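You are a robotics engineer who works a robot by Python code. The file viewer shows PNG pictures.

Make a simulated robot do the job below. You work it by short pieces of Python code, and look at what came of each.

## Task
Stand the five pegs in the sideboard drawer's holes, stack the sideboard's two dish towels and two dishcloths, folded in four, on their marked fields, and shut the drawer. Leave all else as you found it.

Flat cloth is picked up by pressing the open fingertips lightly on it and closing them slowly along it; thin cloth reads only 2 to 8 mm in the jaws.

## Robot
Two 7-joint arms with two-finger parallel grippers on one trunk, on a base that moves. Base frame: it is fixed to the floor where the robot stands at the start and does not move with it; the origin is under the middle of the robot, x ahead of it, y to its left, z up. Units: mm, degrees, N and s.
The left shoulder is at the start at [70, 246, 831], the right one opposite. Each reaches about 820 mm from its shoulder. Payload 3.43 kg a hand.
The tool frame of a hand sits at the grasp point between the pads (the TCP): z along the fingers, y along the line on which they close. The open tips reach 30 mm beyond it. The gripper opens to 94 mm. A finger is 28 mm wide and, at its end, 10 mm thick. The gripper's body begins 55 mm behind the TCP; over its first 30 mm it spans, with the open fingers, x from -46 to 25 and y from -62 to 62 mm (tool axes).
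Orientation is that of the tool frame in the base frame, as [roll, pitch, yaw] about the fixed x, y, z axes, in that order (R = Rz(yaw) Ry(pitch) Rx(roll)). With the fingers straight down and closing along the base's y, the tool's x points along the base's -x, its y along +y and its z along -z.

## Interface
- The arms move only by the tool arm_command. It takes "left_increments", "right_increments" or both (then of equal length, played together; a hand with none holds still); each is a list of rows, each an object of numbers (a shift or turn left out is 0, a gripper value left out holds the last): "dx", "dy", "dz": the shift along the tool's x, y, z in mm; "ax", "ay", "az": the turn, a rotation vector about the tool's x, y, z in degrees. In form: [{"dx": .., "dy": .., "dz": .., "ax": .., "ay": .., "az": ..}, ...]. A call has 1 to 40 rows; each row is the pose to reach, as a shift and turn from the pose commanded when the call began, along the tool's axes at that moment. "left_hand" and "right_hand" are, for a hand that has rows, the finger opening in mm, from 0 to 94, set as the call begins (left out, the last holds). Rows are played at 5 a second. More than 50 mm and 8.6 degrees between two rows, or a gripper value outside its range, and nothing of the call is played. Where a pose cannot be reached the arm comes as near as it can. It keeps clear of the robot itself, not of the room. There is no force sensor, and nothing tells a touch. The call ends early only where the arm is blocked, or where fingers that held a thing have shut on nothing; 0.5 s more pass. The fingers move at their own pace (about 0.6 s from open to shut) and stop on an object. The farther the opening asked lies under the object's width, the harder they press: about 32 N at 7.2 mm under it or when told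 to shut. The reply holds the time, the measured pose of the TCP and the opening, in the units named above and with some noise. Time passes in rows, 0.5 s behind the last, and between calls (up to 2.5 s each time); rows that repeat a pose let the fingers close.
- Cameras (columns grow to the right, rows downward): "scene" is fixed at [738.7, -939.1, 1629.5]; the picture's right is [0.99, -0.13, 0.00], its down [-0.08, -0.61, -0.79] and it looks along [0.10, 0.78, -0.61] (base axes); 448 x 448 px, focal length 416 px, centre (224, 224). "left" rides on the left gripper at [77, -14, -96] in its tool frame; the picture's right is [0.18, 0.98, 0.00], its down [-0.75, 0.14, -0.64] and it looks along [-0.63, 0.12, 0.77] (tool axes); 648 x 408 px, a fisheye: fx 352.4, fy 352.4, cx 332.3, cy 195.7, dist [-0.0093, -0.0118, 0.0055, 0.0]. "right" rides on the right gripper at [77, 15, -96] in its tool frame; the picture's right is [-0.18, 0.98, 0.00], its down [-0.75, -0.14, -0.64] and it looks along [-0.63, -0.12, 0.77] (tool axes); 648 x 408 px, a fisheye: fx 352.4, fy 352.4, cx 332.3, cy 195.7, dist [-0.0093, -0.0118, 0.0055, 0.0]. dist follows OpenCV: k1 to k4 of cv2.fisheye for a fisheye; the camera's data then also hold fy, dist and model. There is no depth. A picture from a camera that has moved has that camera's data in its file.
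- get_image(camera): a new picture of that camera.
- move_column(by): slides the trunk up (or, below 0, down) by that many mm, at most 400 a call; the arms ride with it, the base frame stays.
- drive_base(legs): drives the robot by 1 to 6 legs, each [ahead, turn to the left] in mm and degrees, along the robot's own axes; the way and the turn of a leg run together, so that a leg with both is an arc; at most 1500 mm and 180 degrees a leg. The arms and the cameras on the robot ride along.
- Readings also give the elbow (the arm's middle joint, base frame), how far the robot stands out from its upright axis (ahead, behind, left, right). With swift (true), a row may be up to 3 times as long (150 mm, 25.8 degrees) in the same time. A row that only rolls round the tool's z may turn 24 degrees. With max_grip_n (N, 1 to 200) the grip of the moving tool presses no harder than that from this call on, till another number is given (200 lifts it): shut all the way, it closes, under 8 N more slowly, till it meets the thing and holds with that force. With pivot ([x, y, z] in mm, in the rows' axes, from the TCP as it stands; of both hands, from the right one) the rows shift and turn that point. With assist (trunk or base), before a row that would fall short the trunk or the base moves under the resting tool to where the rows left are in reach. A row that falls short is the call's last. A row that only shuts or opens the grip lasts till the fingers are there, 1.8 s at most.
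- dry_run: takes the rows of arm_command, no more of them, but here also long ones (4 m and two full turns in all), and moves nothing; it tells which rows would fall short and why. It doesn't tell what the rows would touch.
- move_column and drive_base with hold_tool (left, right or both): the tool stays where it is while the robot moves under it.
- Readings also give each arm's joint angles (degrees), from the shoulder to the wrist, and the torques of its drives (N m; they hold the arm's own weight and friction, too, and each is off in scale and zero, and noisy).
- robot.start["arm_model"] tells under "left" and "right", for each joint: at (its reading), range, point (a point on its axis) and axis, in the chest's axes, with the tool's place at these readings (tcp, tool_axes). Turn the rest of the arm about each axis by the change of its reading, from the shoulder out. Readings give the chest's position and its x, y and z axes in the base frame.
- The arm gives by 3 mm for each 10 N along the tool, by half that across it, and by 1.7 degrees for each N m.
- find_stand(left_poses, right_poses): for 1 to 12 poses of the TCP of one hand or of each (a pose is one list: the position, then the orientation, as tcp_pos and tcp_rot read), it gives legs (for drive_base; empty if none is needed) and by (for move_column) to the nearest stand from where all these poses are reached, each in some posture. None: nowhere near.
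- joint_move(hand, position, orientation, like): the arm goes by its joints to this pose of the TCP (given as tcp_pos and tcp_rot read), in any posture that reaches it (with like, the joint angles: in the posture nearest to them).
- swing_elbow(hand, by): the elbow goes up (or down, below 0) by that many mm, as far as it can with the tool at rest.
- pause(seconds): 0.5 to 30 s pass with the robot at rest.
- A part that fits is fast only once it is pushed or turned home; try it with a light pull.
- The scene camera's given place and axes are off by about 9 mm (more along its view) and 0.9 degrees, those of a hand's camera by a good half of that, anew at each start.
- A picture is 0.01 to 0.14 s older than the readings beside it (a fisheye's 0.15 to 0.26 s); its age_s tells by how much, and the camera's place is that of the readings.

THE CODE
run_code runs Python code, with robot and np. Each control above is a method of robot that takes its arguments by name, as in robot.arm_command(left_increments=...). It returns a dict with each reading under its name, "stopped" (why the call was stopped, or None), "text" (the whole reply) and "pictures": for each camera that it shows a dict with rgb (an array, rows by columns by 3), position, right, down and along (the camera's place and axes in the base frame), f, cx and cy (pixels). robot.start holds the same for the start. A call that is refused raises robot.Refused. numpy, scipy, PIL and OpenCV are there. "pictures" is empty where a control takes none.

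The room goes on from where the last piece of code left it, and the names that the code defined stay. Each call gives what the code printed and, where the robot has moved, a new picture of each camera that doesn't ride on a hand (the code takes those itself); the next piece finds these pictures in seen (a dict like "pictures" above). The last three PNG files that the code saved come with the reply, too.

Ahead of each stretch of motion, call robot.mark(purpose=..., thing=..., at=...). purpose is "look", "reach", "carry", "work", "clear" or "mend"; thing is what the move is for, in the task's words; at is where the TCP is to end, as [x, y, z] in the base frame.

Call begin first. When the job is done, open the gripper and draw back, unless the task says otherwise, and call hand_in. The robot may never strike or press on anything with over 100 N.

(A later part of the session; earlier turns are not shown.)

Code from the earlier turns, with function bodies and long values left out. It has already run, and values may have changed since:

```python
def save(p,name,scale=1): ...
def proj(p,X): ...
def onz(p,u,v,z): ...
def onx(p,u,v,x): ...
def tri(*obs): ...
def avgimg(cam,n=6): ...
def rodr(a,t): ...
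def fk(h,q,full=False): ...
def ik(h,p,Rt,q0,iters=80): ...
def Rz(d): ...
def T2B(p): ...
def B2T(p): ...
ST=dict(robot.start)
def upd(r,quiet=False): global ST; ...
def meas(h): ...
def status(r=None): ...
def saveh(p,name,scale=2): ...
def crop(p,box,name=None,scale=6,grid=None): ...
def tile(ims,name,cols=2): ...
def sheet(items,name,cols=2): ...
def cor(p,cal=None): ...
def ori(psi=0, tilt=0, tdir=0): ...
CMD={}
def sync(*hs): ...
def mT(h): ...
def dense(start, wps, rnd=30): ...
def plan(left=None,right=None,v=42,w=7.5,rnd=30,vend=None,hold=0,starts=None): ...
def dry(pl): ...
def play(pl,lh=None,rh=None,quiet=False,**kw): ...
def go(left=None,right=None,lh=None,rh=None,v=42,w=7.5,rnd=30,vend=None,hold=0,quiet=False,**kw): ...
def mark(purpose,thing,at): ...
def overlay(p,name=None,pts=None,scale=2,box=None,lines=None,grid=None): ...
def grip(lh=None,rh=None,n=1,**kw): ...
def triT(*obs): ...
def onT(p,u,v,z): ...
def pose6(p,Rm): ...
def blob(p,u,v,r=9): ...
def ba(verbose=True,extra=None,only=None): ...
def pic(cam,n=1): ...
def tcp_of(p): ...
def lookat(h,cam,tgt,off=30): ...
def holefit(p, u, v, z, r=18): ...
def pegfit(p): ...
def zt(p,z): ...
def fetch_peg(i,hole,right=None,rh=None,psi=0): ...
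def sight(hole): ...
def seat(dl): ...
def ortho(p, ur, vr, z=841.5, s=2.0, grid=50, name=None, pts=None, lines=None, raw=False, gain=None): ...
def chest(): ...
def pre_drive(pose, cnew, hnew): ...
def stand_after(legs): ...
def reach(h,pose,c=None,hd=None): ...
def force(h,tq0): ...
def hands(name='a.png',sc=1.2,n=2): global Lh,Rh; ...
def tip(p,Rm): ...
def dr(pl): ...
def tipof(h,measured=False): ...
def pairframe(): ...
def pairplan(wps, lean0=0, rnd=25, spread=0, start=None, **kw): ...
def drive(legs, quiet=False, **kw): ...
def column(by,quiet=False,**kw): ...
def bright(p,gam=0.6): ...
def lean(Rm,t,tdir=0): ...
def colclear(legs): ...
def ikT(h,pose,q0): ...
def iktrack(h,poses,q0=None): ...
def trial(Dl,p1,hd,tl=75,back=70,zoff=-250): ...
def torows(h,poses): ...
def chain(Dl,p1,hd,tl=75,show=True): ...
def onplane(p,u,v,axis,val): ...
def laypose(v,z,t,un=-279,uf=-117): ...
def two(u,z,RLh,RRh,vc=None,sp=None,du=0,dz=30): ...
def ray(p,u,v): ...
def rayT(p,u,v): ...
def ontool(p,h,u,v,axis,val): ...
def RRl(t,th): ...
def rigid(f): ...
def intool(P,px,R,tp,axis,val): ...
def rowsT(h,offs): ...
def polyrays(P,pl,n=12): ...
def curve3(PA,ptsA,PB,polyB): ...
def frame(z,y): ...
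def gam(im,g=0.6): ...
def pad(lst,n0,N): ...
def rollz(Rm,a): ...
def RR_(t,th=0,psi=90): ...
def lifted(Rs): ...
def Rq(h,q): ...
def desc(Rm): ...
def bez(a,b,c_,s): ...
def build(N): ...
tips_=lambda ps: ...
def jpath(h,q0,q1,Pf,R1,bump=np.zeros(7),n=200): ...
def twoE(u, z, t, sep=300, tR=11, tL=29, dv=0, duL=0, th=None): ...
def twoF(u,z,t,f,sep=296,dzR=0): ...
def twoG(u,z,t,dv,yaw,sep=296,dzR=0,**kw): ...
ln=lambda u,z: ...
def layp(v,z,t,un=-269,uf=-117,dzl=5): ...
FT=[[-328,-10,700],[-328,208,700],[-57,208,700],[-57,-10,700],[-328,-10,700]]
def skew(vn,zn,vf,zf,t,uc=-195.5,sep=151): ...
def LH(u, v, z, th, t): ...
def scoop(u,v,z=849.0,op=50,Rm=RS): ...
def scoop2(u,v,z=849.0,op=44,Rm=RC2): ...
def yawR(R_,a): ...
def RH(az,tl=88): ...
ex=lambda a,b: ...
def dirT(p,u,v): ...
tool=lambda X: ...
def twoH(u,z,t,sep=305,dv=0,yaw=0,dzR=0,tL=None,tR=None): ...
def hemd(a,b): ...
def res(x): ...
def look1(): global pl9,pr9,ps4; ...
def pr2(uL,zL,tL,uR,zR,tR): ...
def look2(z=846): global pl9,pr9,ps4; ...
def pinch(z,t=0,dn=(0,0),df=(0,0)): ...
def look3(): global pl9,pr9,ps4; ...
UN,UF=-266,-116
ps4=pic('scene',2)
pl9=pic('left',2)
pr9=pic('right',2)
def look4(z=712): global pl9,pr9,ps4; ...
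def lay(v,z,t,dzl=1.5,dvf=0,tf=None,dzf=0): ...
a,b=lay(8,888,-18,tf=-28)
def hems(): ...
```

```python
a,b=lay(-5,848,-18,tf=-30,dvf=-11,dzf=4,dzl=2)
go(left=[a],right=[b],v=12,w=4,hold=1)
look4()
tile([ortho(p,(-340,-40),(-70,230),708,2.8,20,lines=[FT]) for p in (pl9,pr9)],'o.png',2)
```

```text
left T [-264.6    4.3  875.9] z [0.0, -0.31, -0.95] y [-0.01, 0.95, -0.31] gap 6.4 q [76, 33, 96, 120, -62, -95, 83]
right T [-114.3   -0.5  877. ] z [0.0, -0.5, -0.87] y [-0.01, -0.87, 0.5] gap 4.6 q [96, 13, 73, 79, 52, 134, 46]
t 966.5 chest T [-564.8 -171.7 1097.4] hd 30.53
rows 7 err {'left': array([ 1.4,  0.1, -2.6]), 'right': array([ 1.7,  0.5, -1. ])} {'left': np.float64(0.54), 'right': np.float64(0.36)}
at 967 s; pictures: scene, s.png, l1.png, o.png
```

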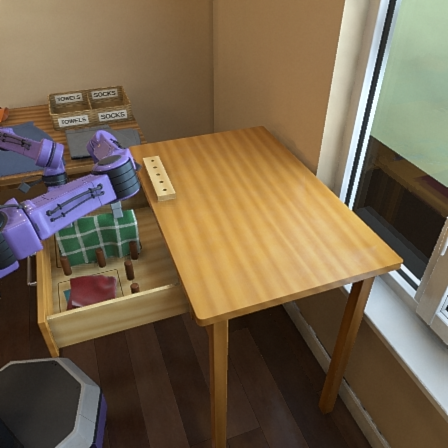

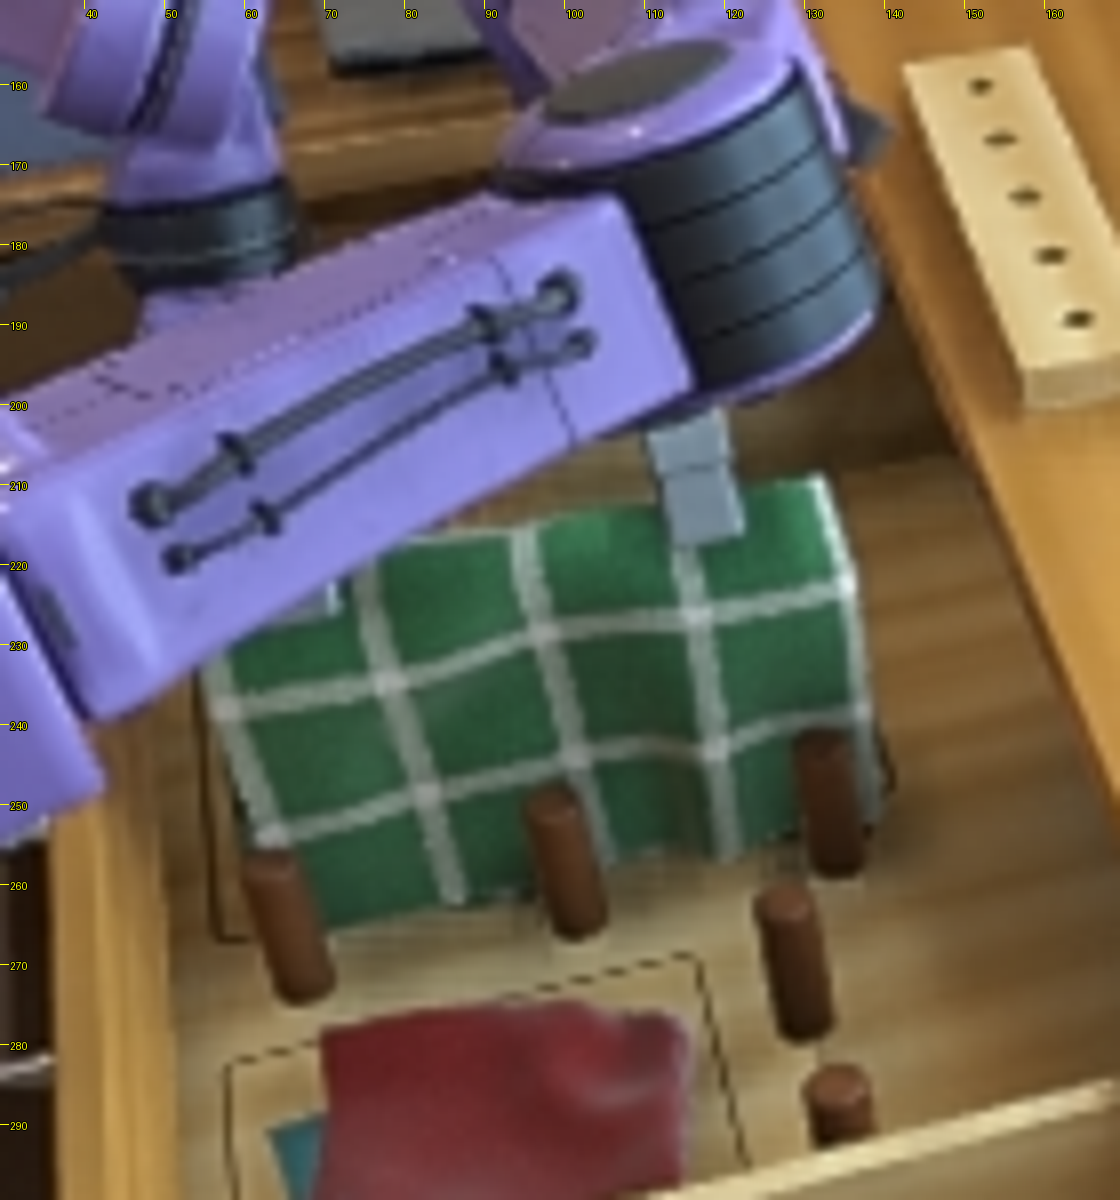

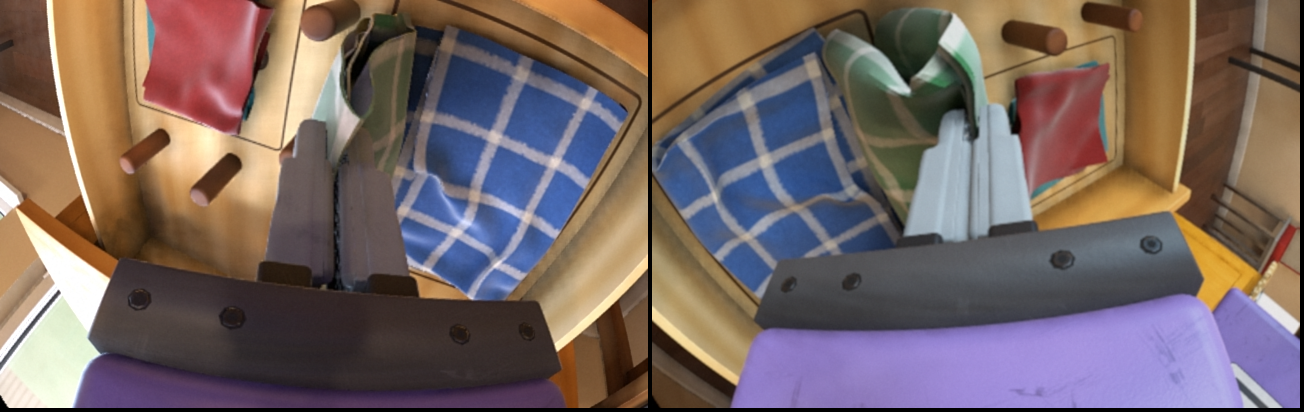

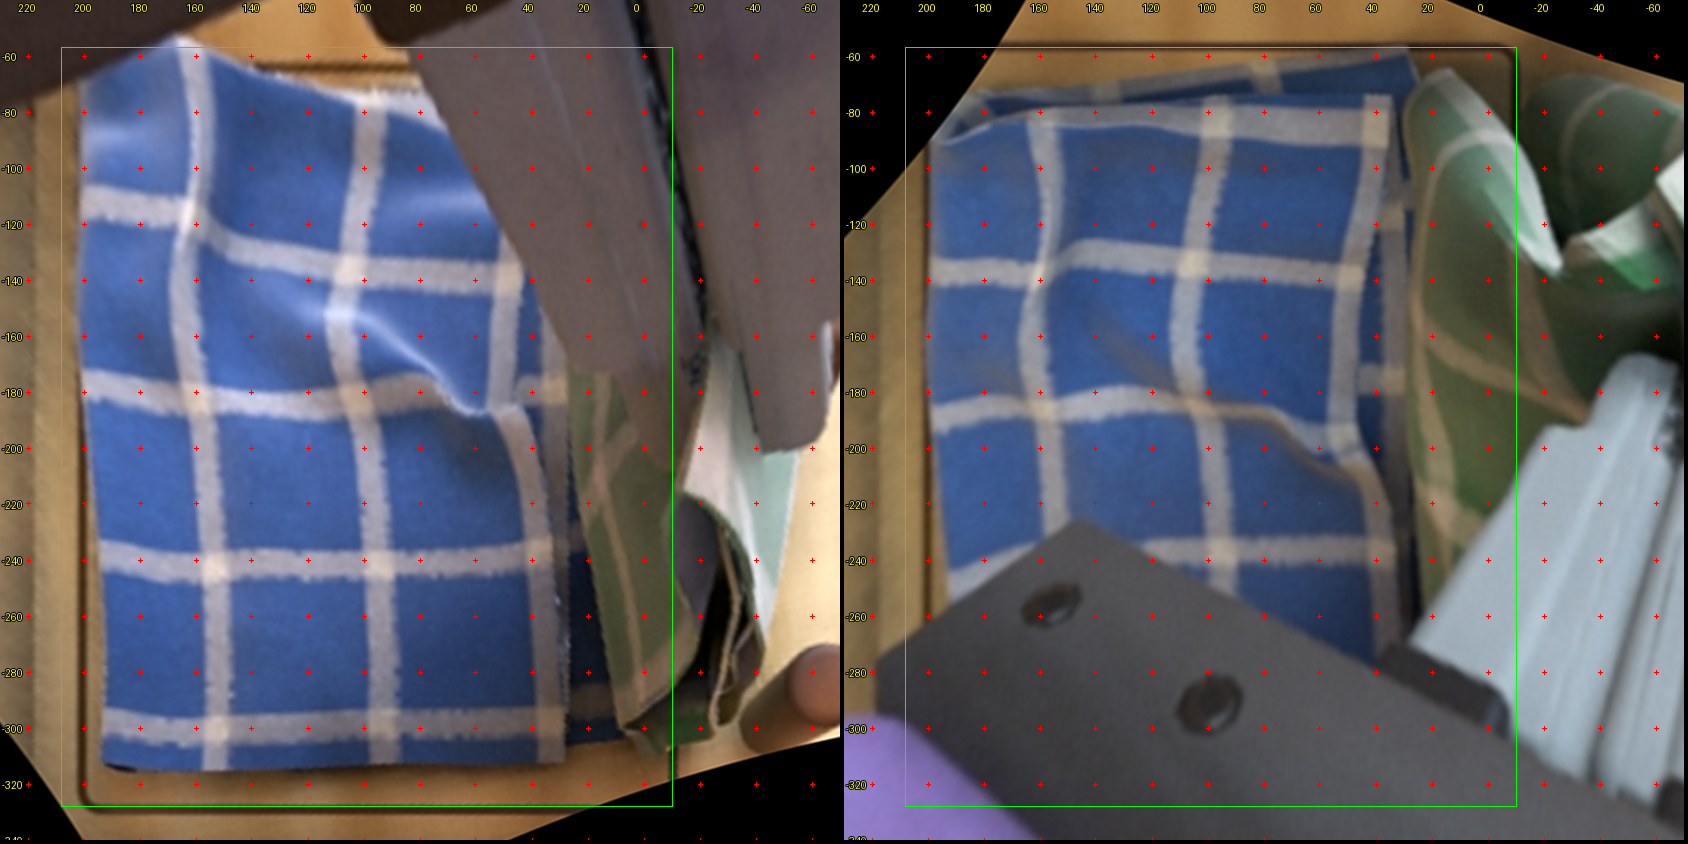

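```python
ps=[lay(26,836,-18,tf=-28,dvf=-6,dzf=6,dzl=2.5),lay(54,817,-17,tf=-24,dvf=-1,dzf=7,dzl=2.5),lay(84,793,-14,tf=-20,dvf=2,dzf=6,dzl=2.5)]
p1=plan(left=[a for a,b in ps],right=[b for a,b in ps],v=15,w=4)
if dr(p1): play(p1)
look4()
tile([ortho(p,(-340,-40),(-70,230),712,2.8,20,lines=[FT]) for p in (pl9,pr9)],'o.png',2)
```

```text
10 rows: every row is in reach
left T [-264.7   92.2  821.6] z [-0.0, -0.24, -0.97] y [-0.01, 0.97, -0.24] gap 6.4 q [70, 44, 95, 116, -67, -95, 70]
right T [-114.8   96.7  826. ] z [0.0, -0.35, -0.94] y [-0.01, -0.94, 0.35] gap 4.6 q [86, -3, 78, 55, 50, 122, 47]
t 969.2 chest T [-564.7 -171.7 1097.7] hd 30.53
rows 10 err {'left': array([ 1.3,  1. , -3. ]), 'right': array([ 1.2,  0.4, -1.2])} {'left': np.float64(0.44), 'right': np.float64(0.41)}
at 969 s; pictures: scene, s.png, l1.png, o.png
```

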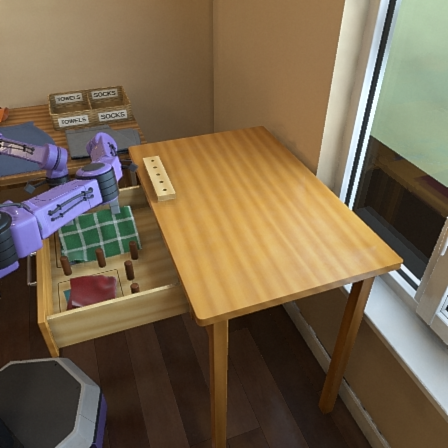

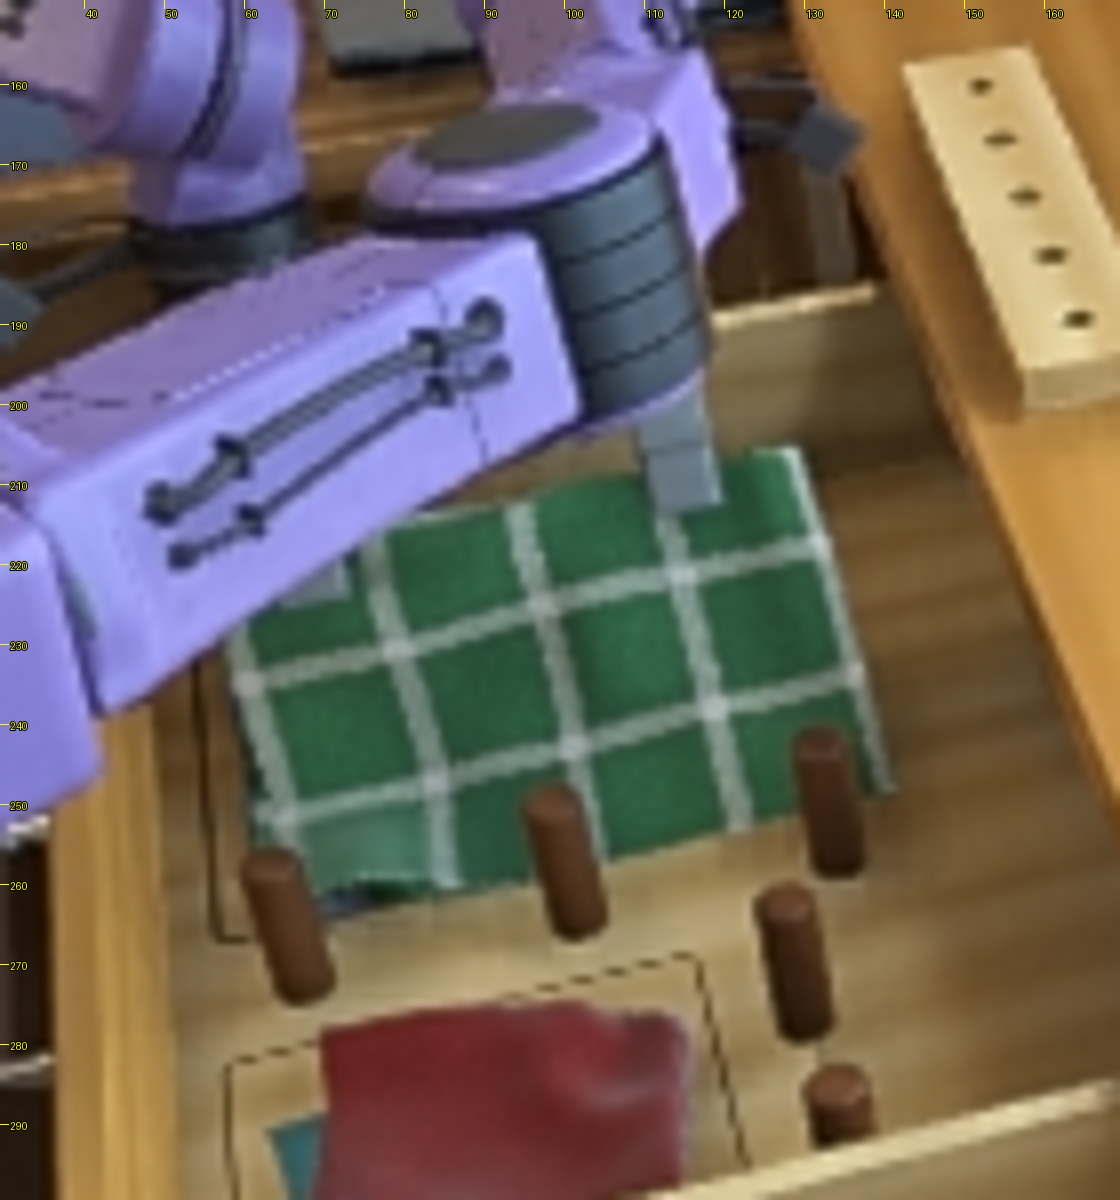

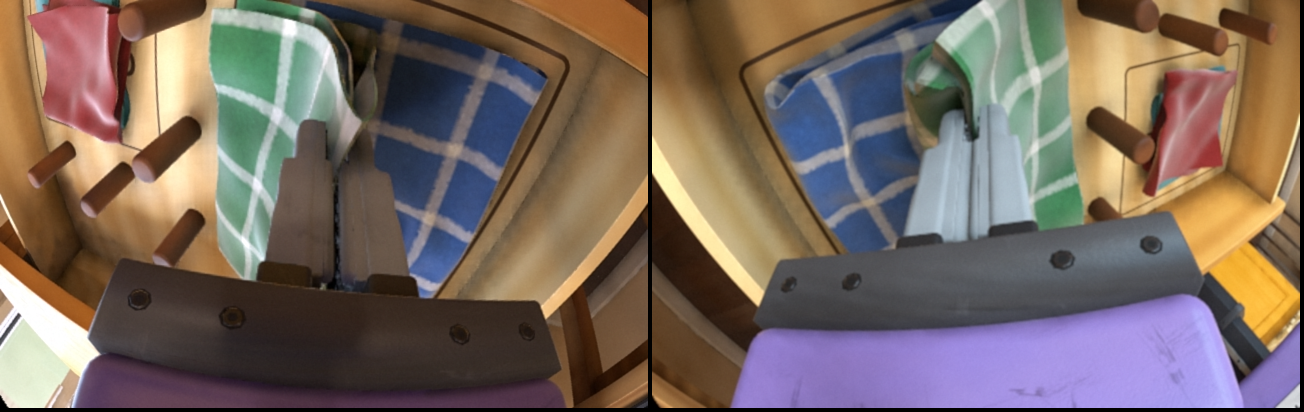

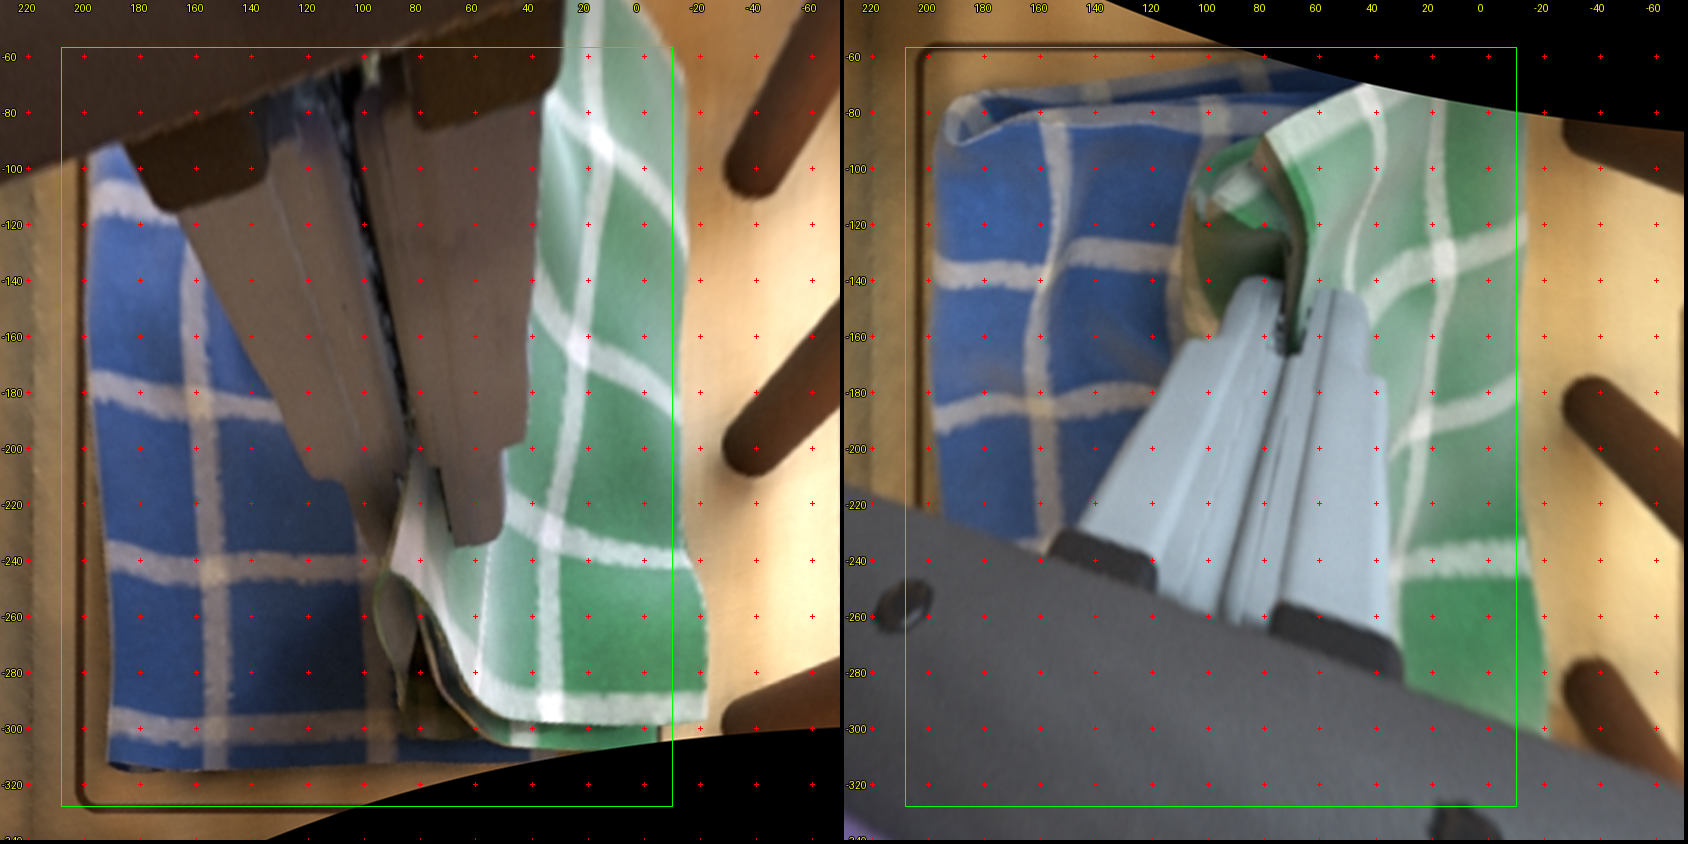

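```python
pl9=pic('left',3);pr9=pic('right',3);ps4=pic('scene',6)
gam(crop(pl9,(190,0,410,150),None,8,10),0.6).save('l1.png')
gam(crop(pr9,(220,0,440,150),None,8,10),0.7).save('r1.png')
gam(crop(ps4,(50,225,110,275),None,22,5),0.7).save('s.png')
```

```text
at 969 s; pictures: l1.png, r1.png, s.png
```

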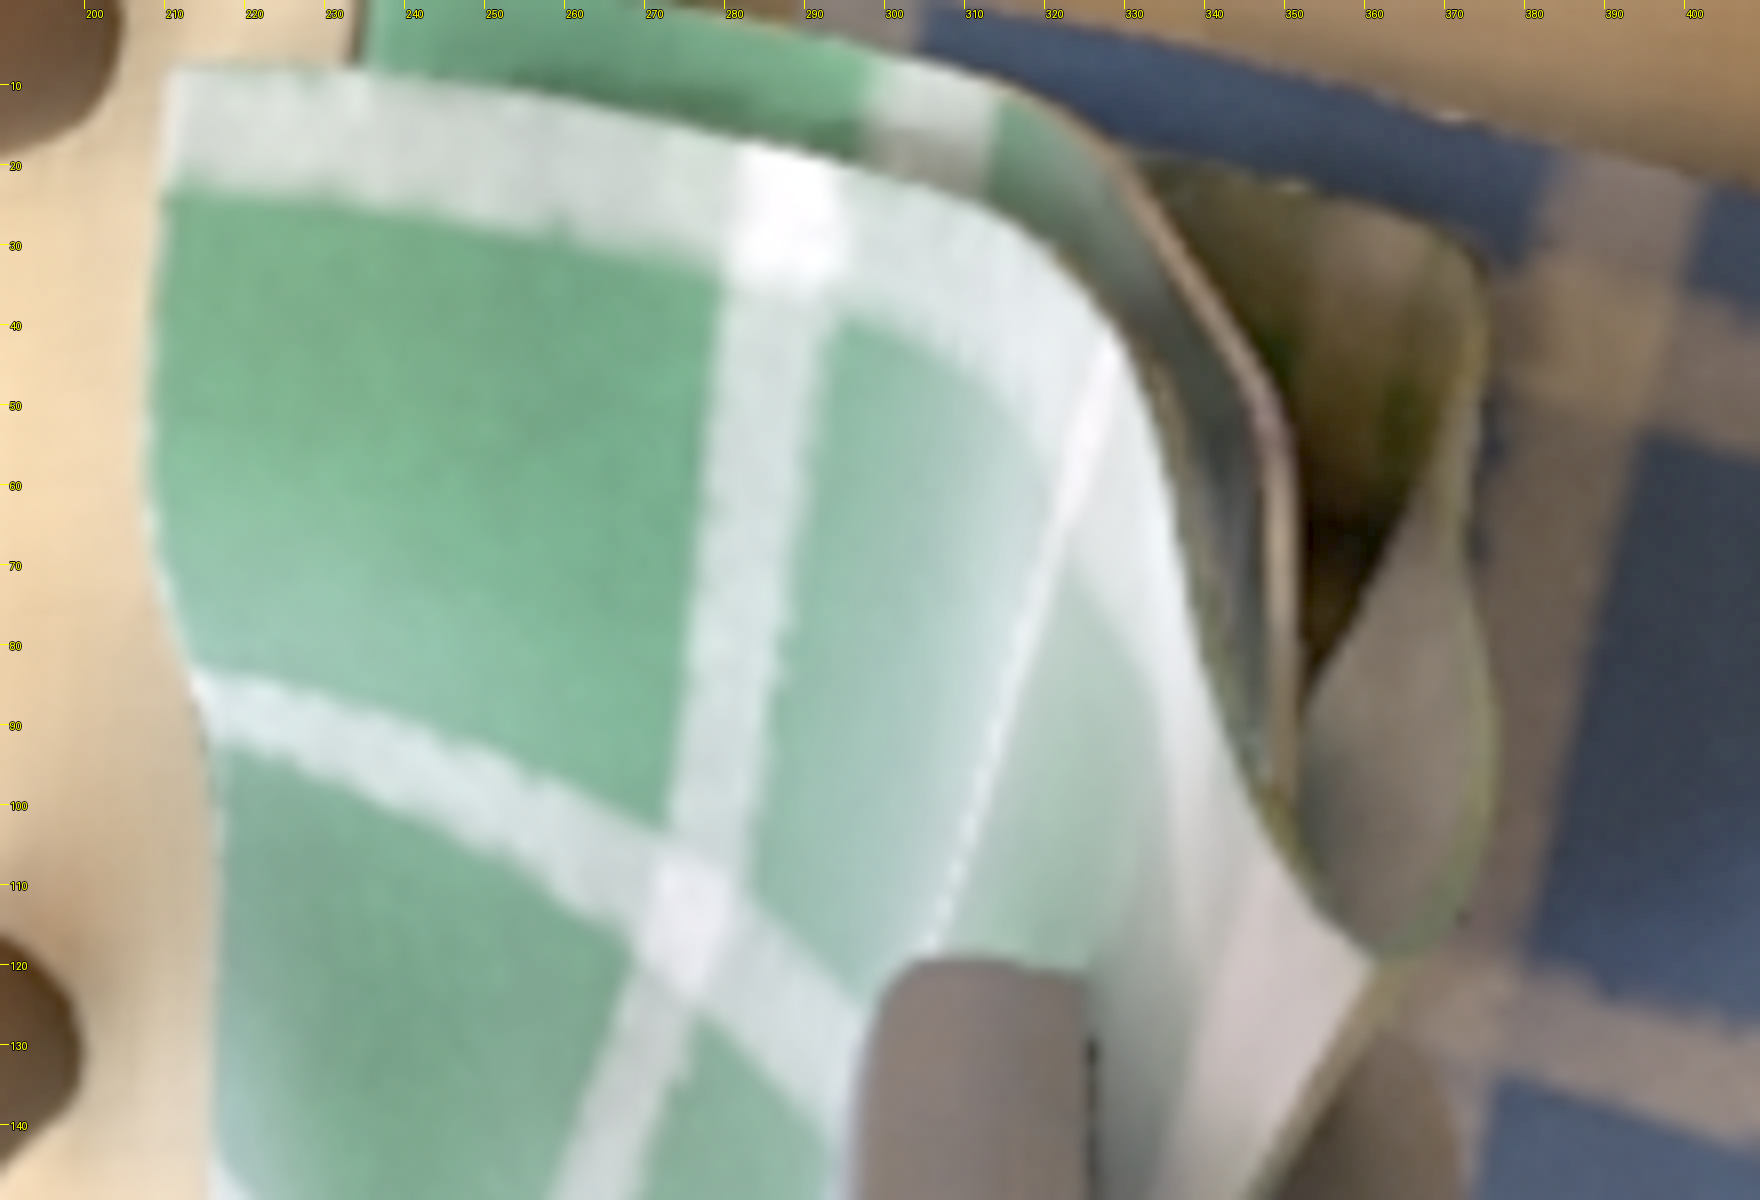

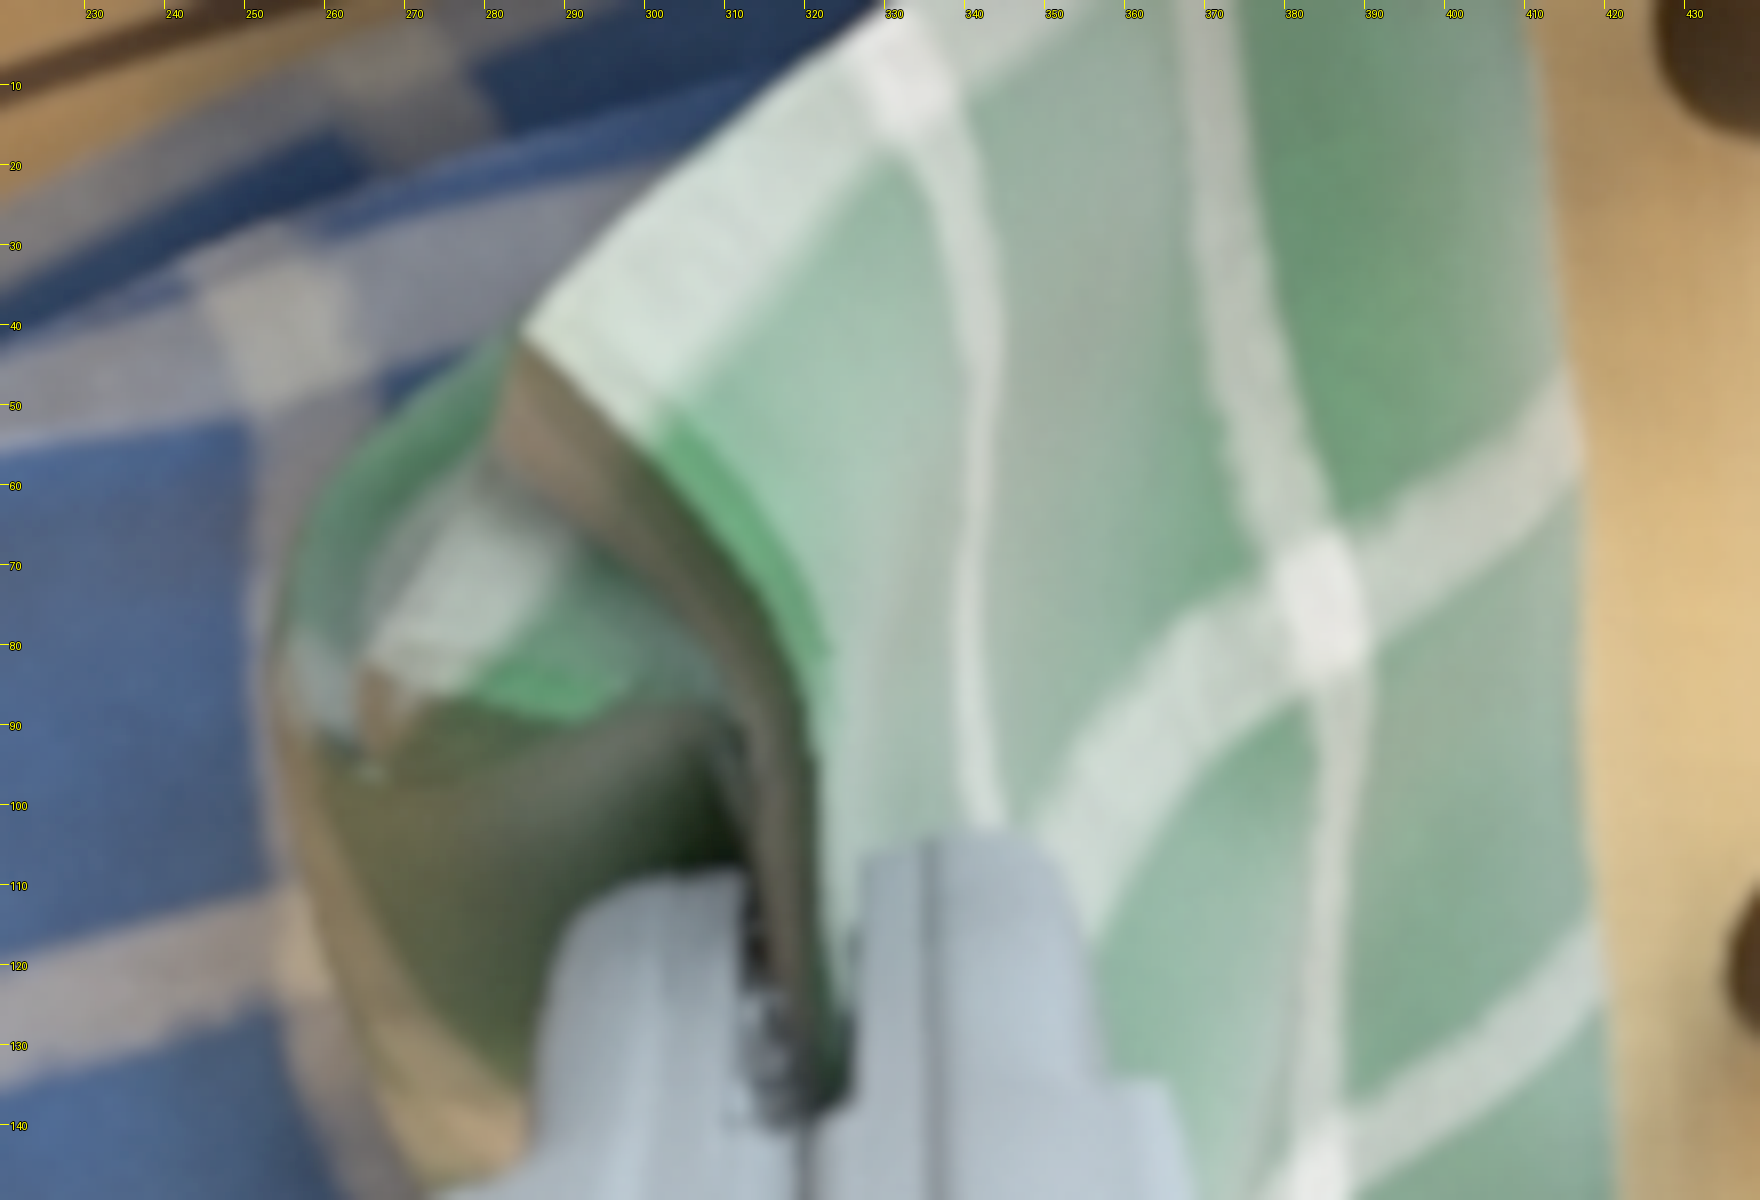

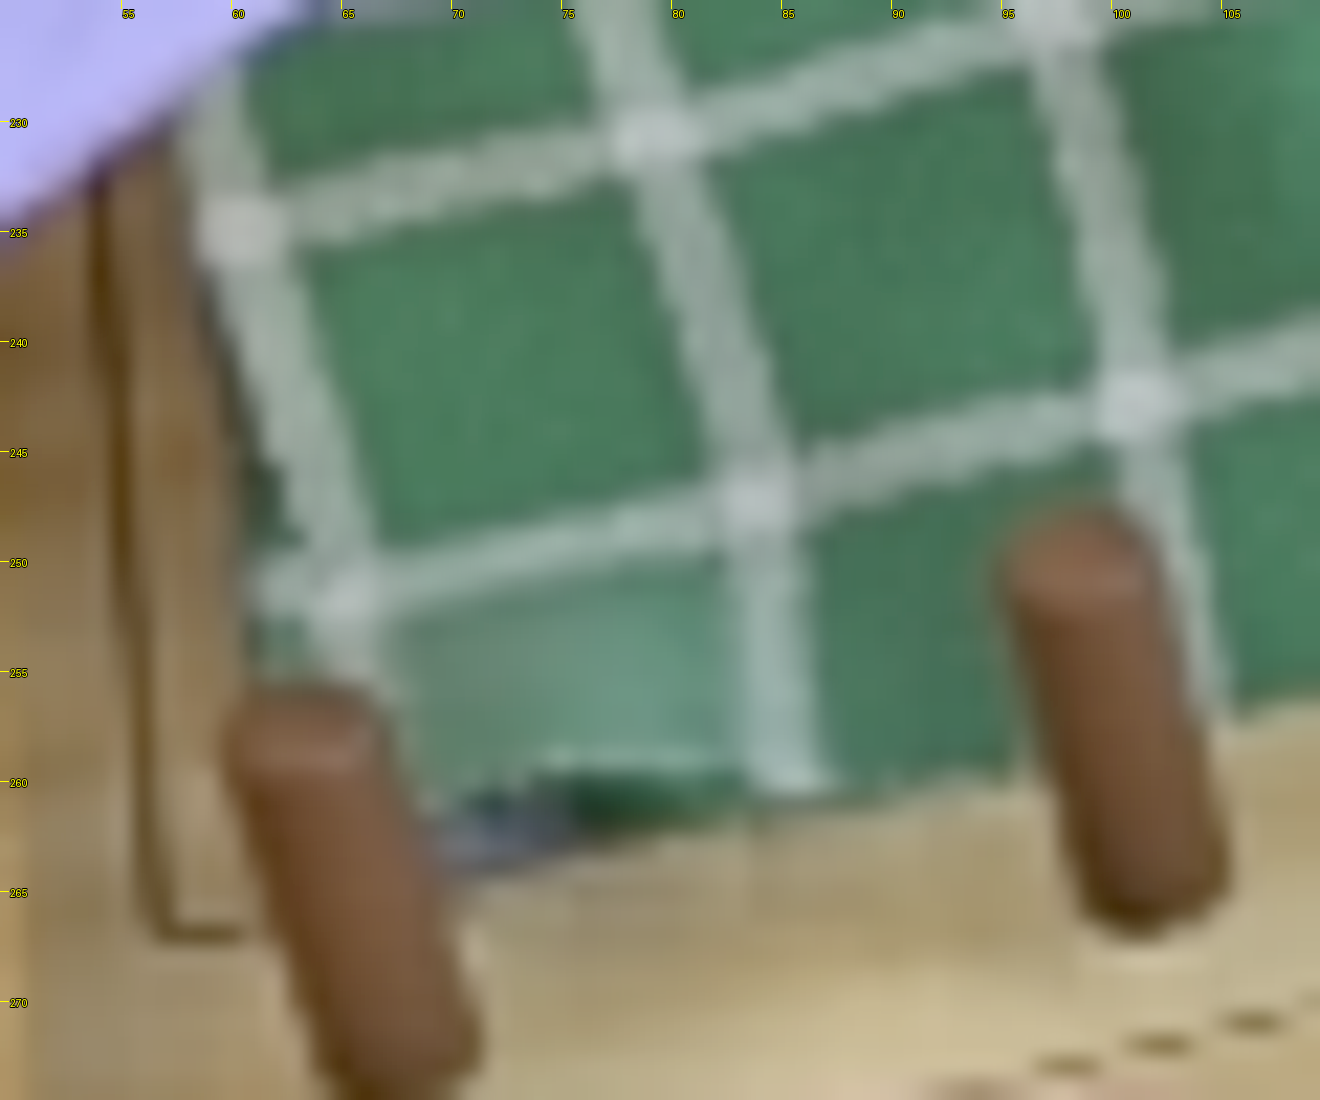

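```python
ps=[lay(114,767,-10,tf=-14,dvf=3,dzf=6,dzl=3),lay(144,741,-7,tf=-8,dvf=3,dzf=6,dzl=3),lay(159,728,-6,tf=-5,dvf=3,dzf=5,dzl=3)]
p1=plan(left=[a for a,b in ps],right=[b for a,b in ps],v=13,w=4,hold=1)
if dr(p1): play(p1)
look4()
tile([ortho(p,(-340,-40),(-70,230),718,2.8,20,lines=[FT]) for p in (pl9,pr9)],'o.png',2)
```

```text
11 rows: every row is in reach
left T [-265.8  162.6  758. ] z [0.0, -0.11, -0.99] y [-0.0, 0.99, -0.11] gap 6.4 q [66, 47, 92, 110, -78, -93, 61]
right T [-115.   164.3  761.9] z [-0.0, -0.09, -1.0] y [-0.0, -1.0, 0.09] gap 4.6 q [75, -12, 86, 38, 50, 100, 51]
t 972.0 chest T [-564.8 -171.8 1097.7] hd 30.53
rows 11 err {'left': array([ 0.2,  0.4, -2.8]), 'right': array([ 1. , -0.3, -1. ])} {'left': np.float64(0.22), 'right': np.float64(0.28)}
at 972 s; pictures: scene, s.png, l1.png, o.png
```

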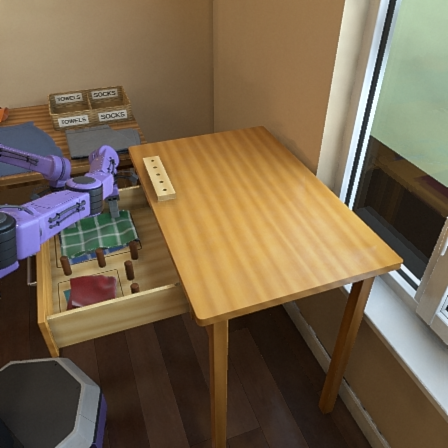

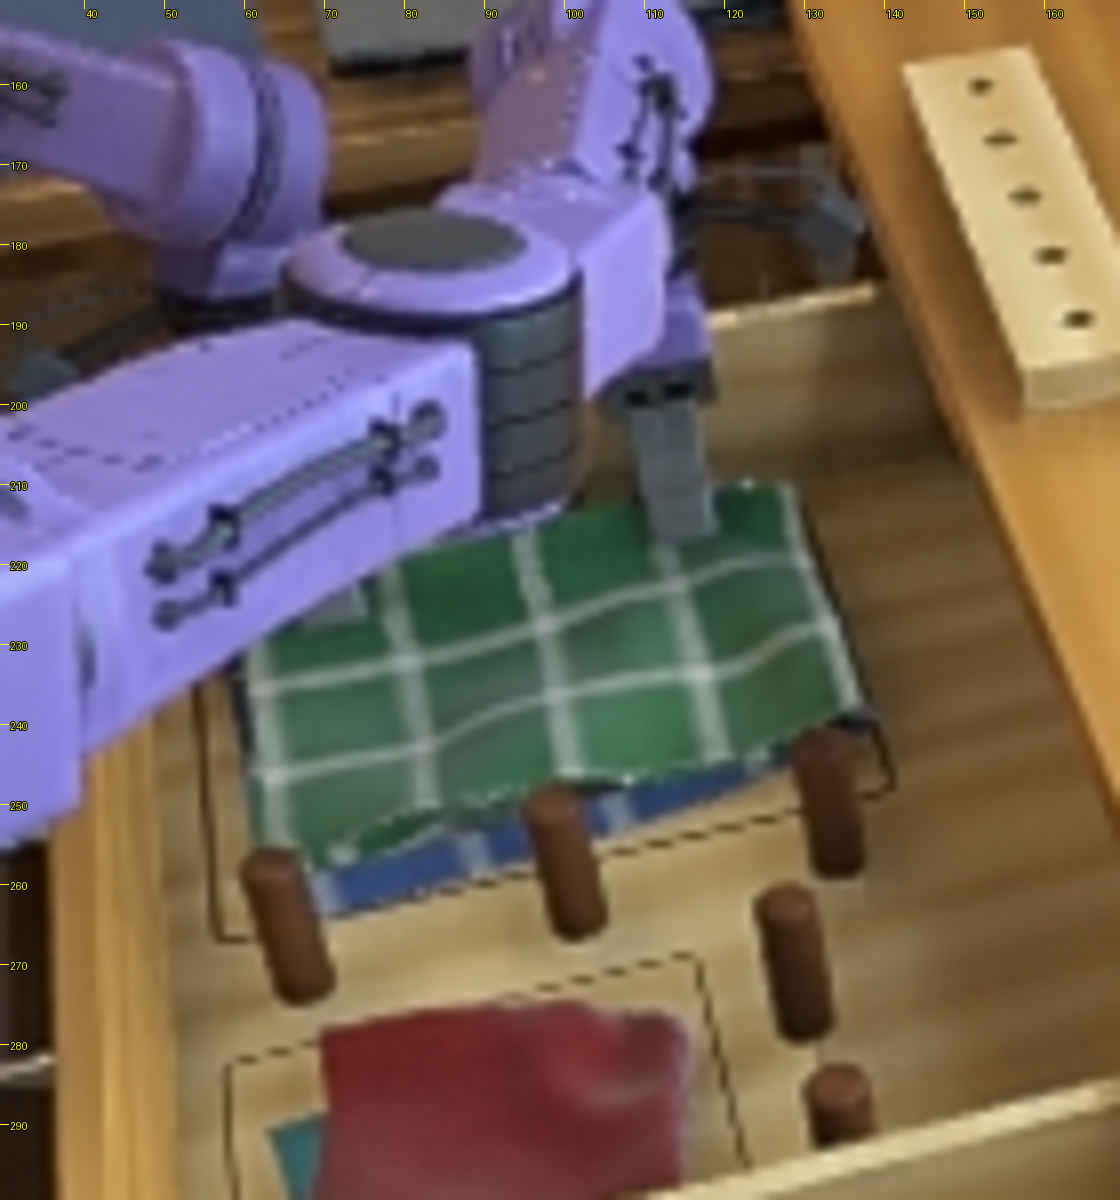

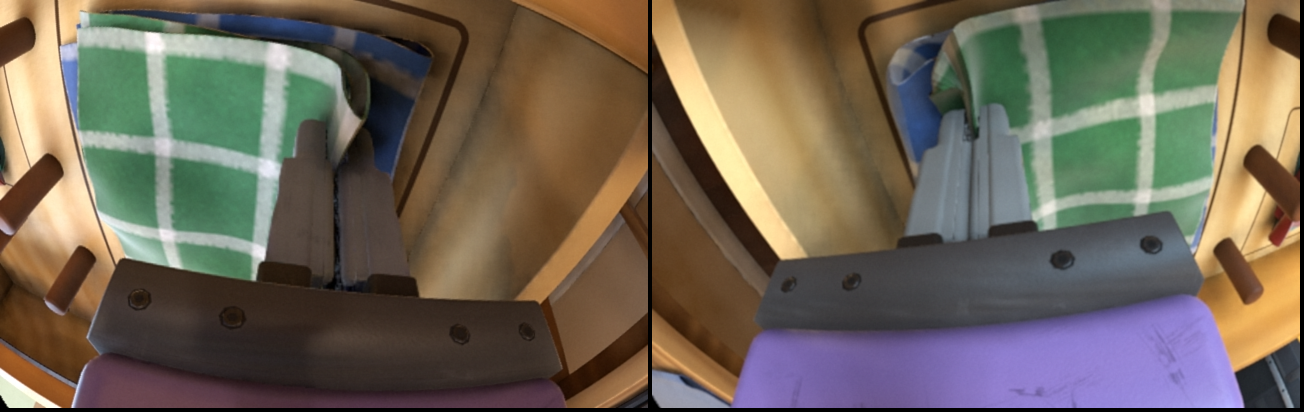

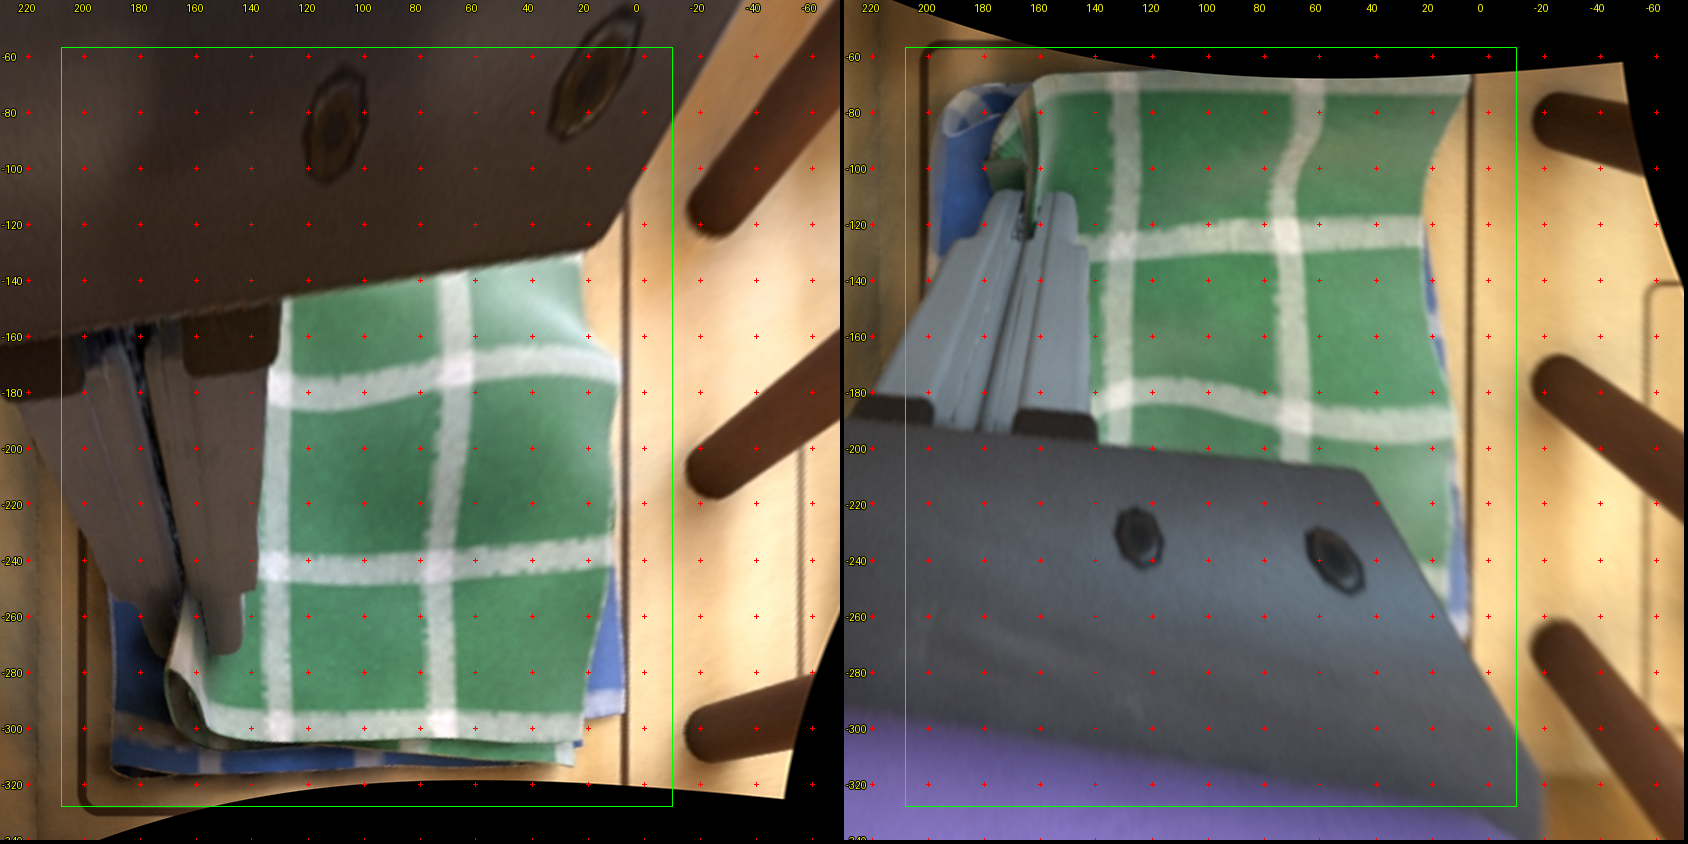

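```python
a,b=lay(162,815,-4,tf=-3,dvf=2,dzf=3,dzl=3)
p1=plan(left=[a],right=[b],v=16,w=4)
p1={h:[CMD[h]]*2+p1[h] for h in p1}
mark('clear','green dish towel',a[0])
if dr(p1): play(p1,32,32)
look4()
tile([ortho(p,(-340,-40),(-70,230),722,2.8,20,lines=[FT]) for p in (pl9,pr9)],'o.png',2)
```

```text
10 rows: every row is in reach
left T [-266.2  164.8  845.1] z [-0.0, -0.07, -1.0] y [-0.01, 1.0, -0.07] gap 32.3 q [76, 49, 94, 116, -65, -104, 69]
right T [-114.   165.7  846.8] z [-0.0, -0.06, -1.0] y [-0.0, -1.0, 0.06] gap 31.7 q [84, -6, 88, 50, 52, 107, 52]
t 974.6 chest T [-564.8 -171.7 1097.9] hd 30.53
rows 10 err {'left': array([-0.2,  0.7, -2.8]), 'right': array([ 2. ,  0.1, -1.2])} {'left': np.float64(0.37), 'right': np.float64(0.28)}
at 975 s; pictures: scene, s.png, l1.png, o.png
```

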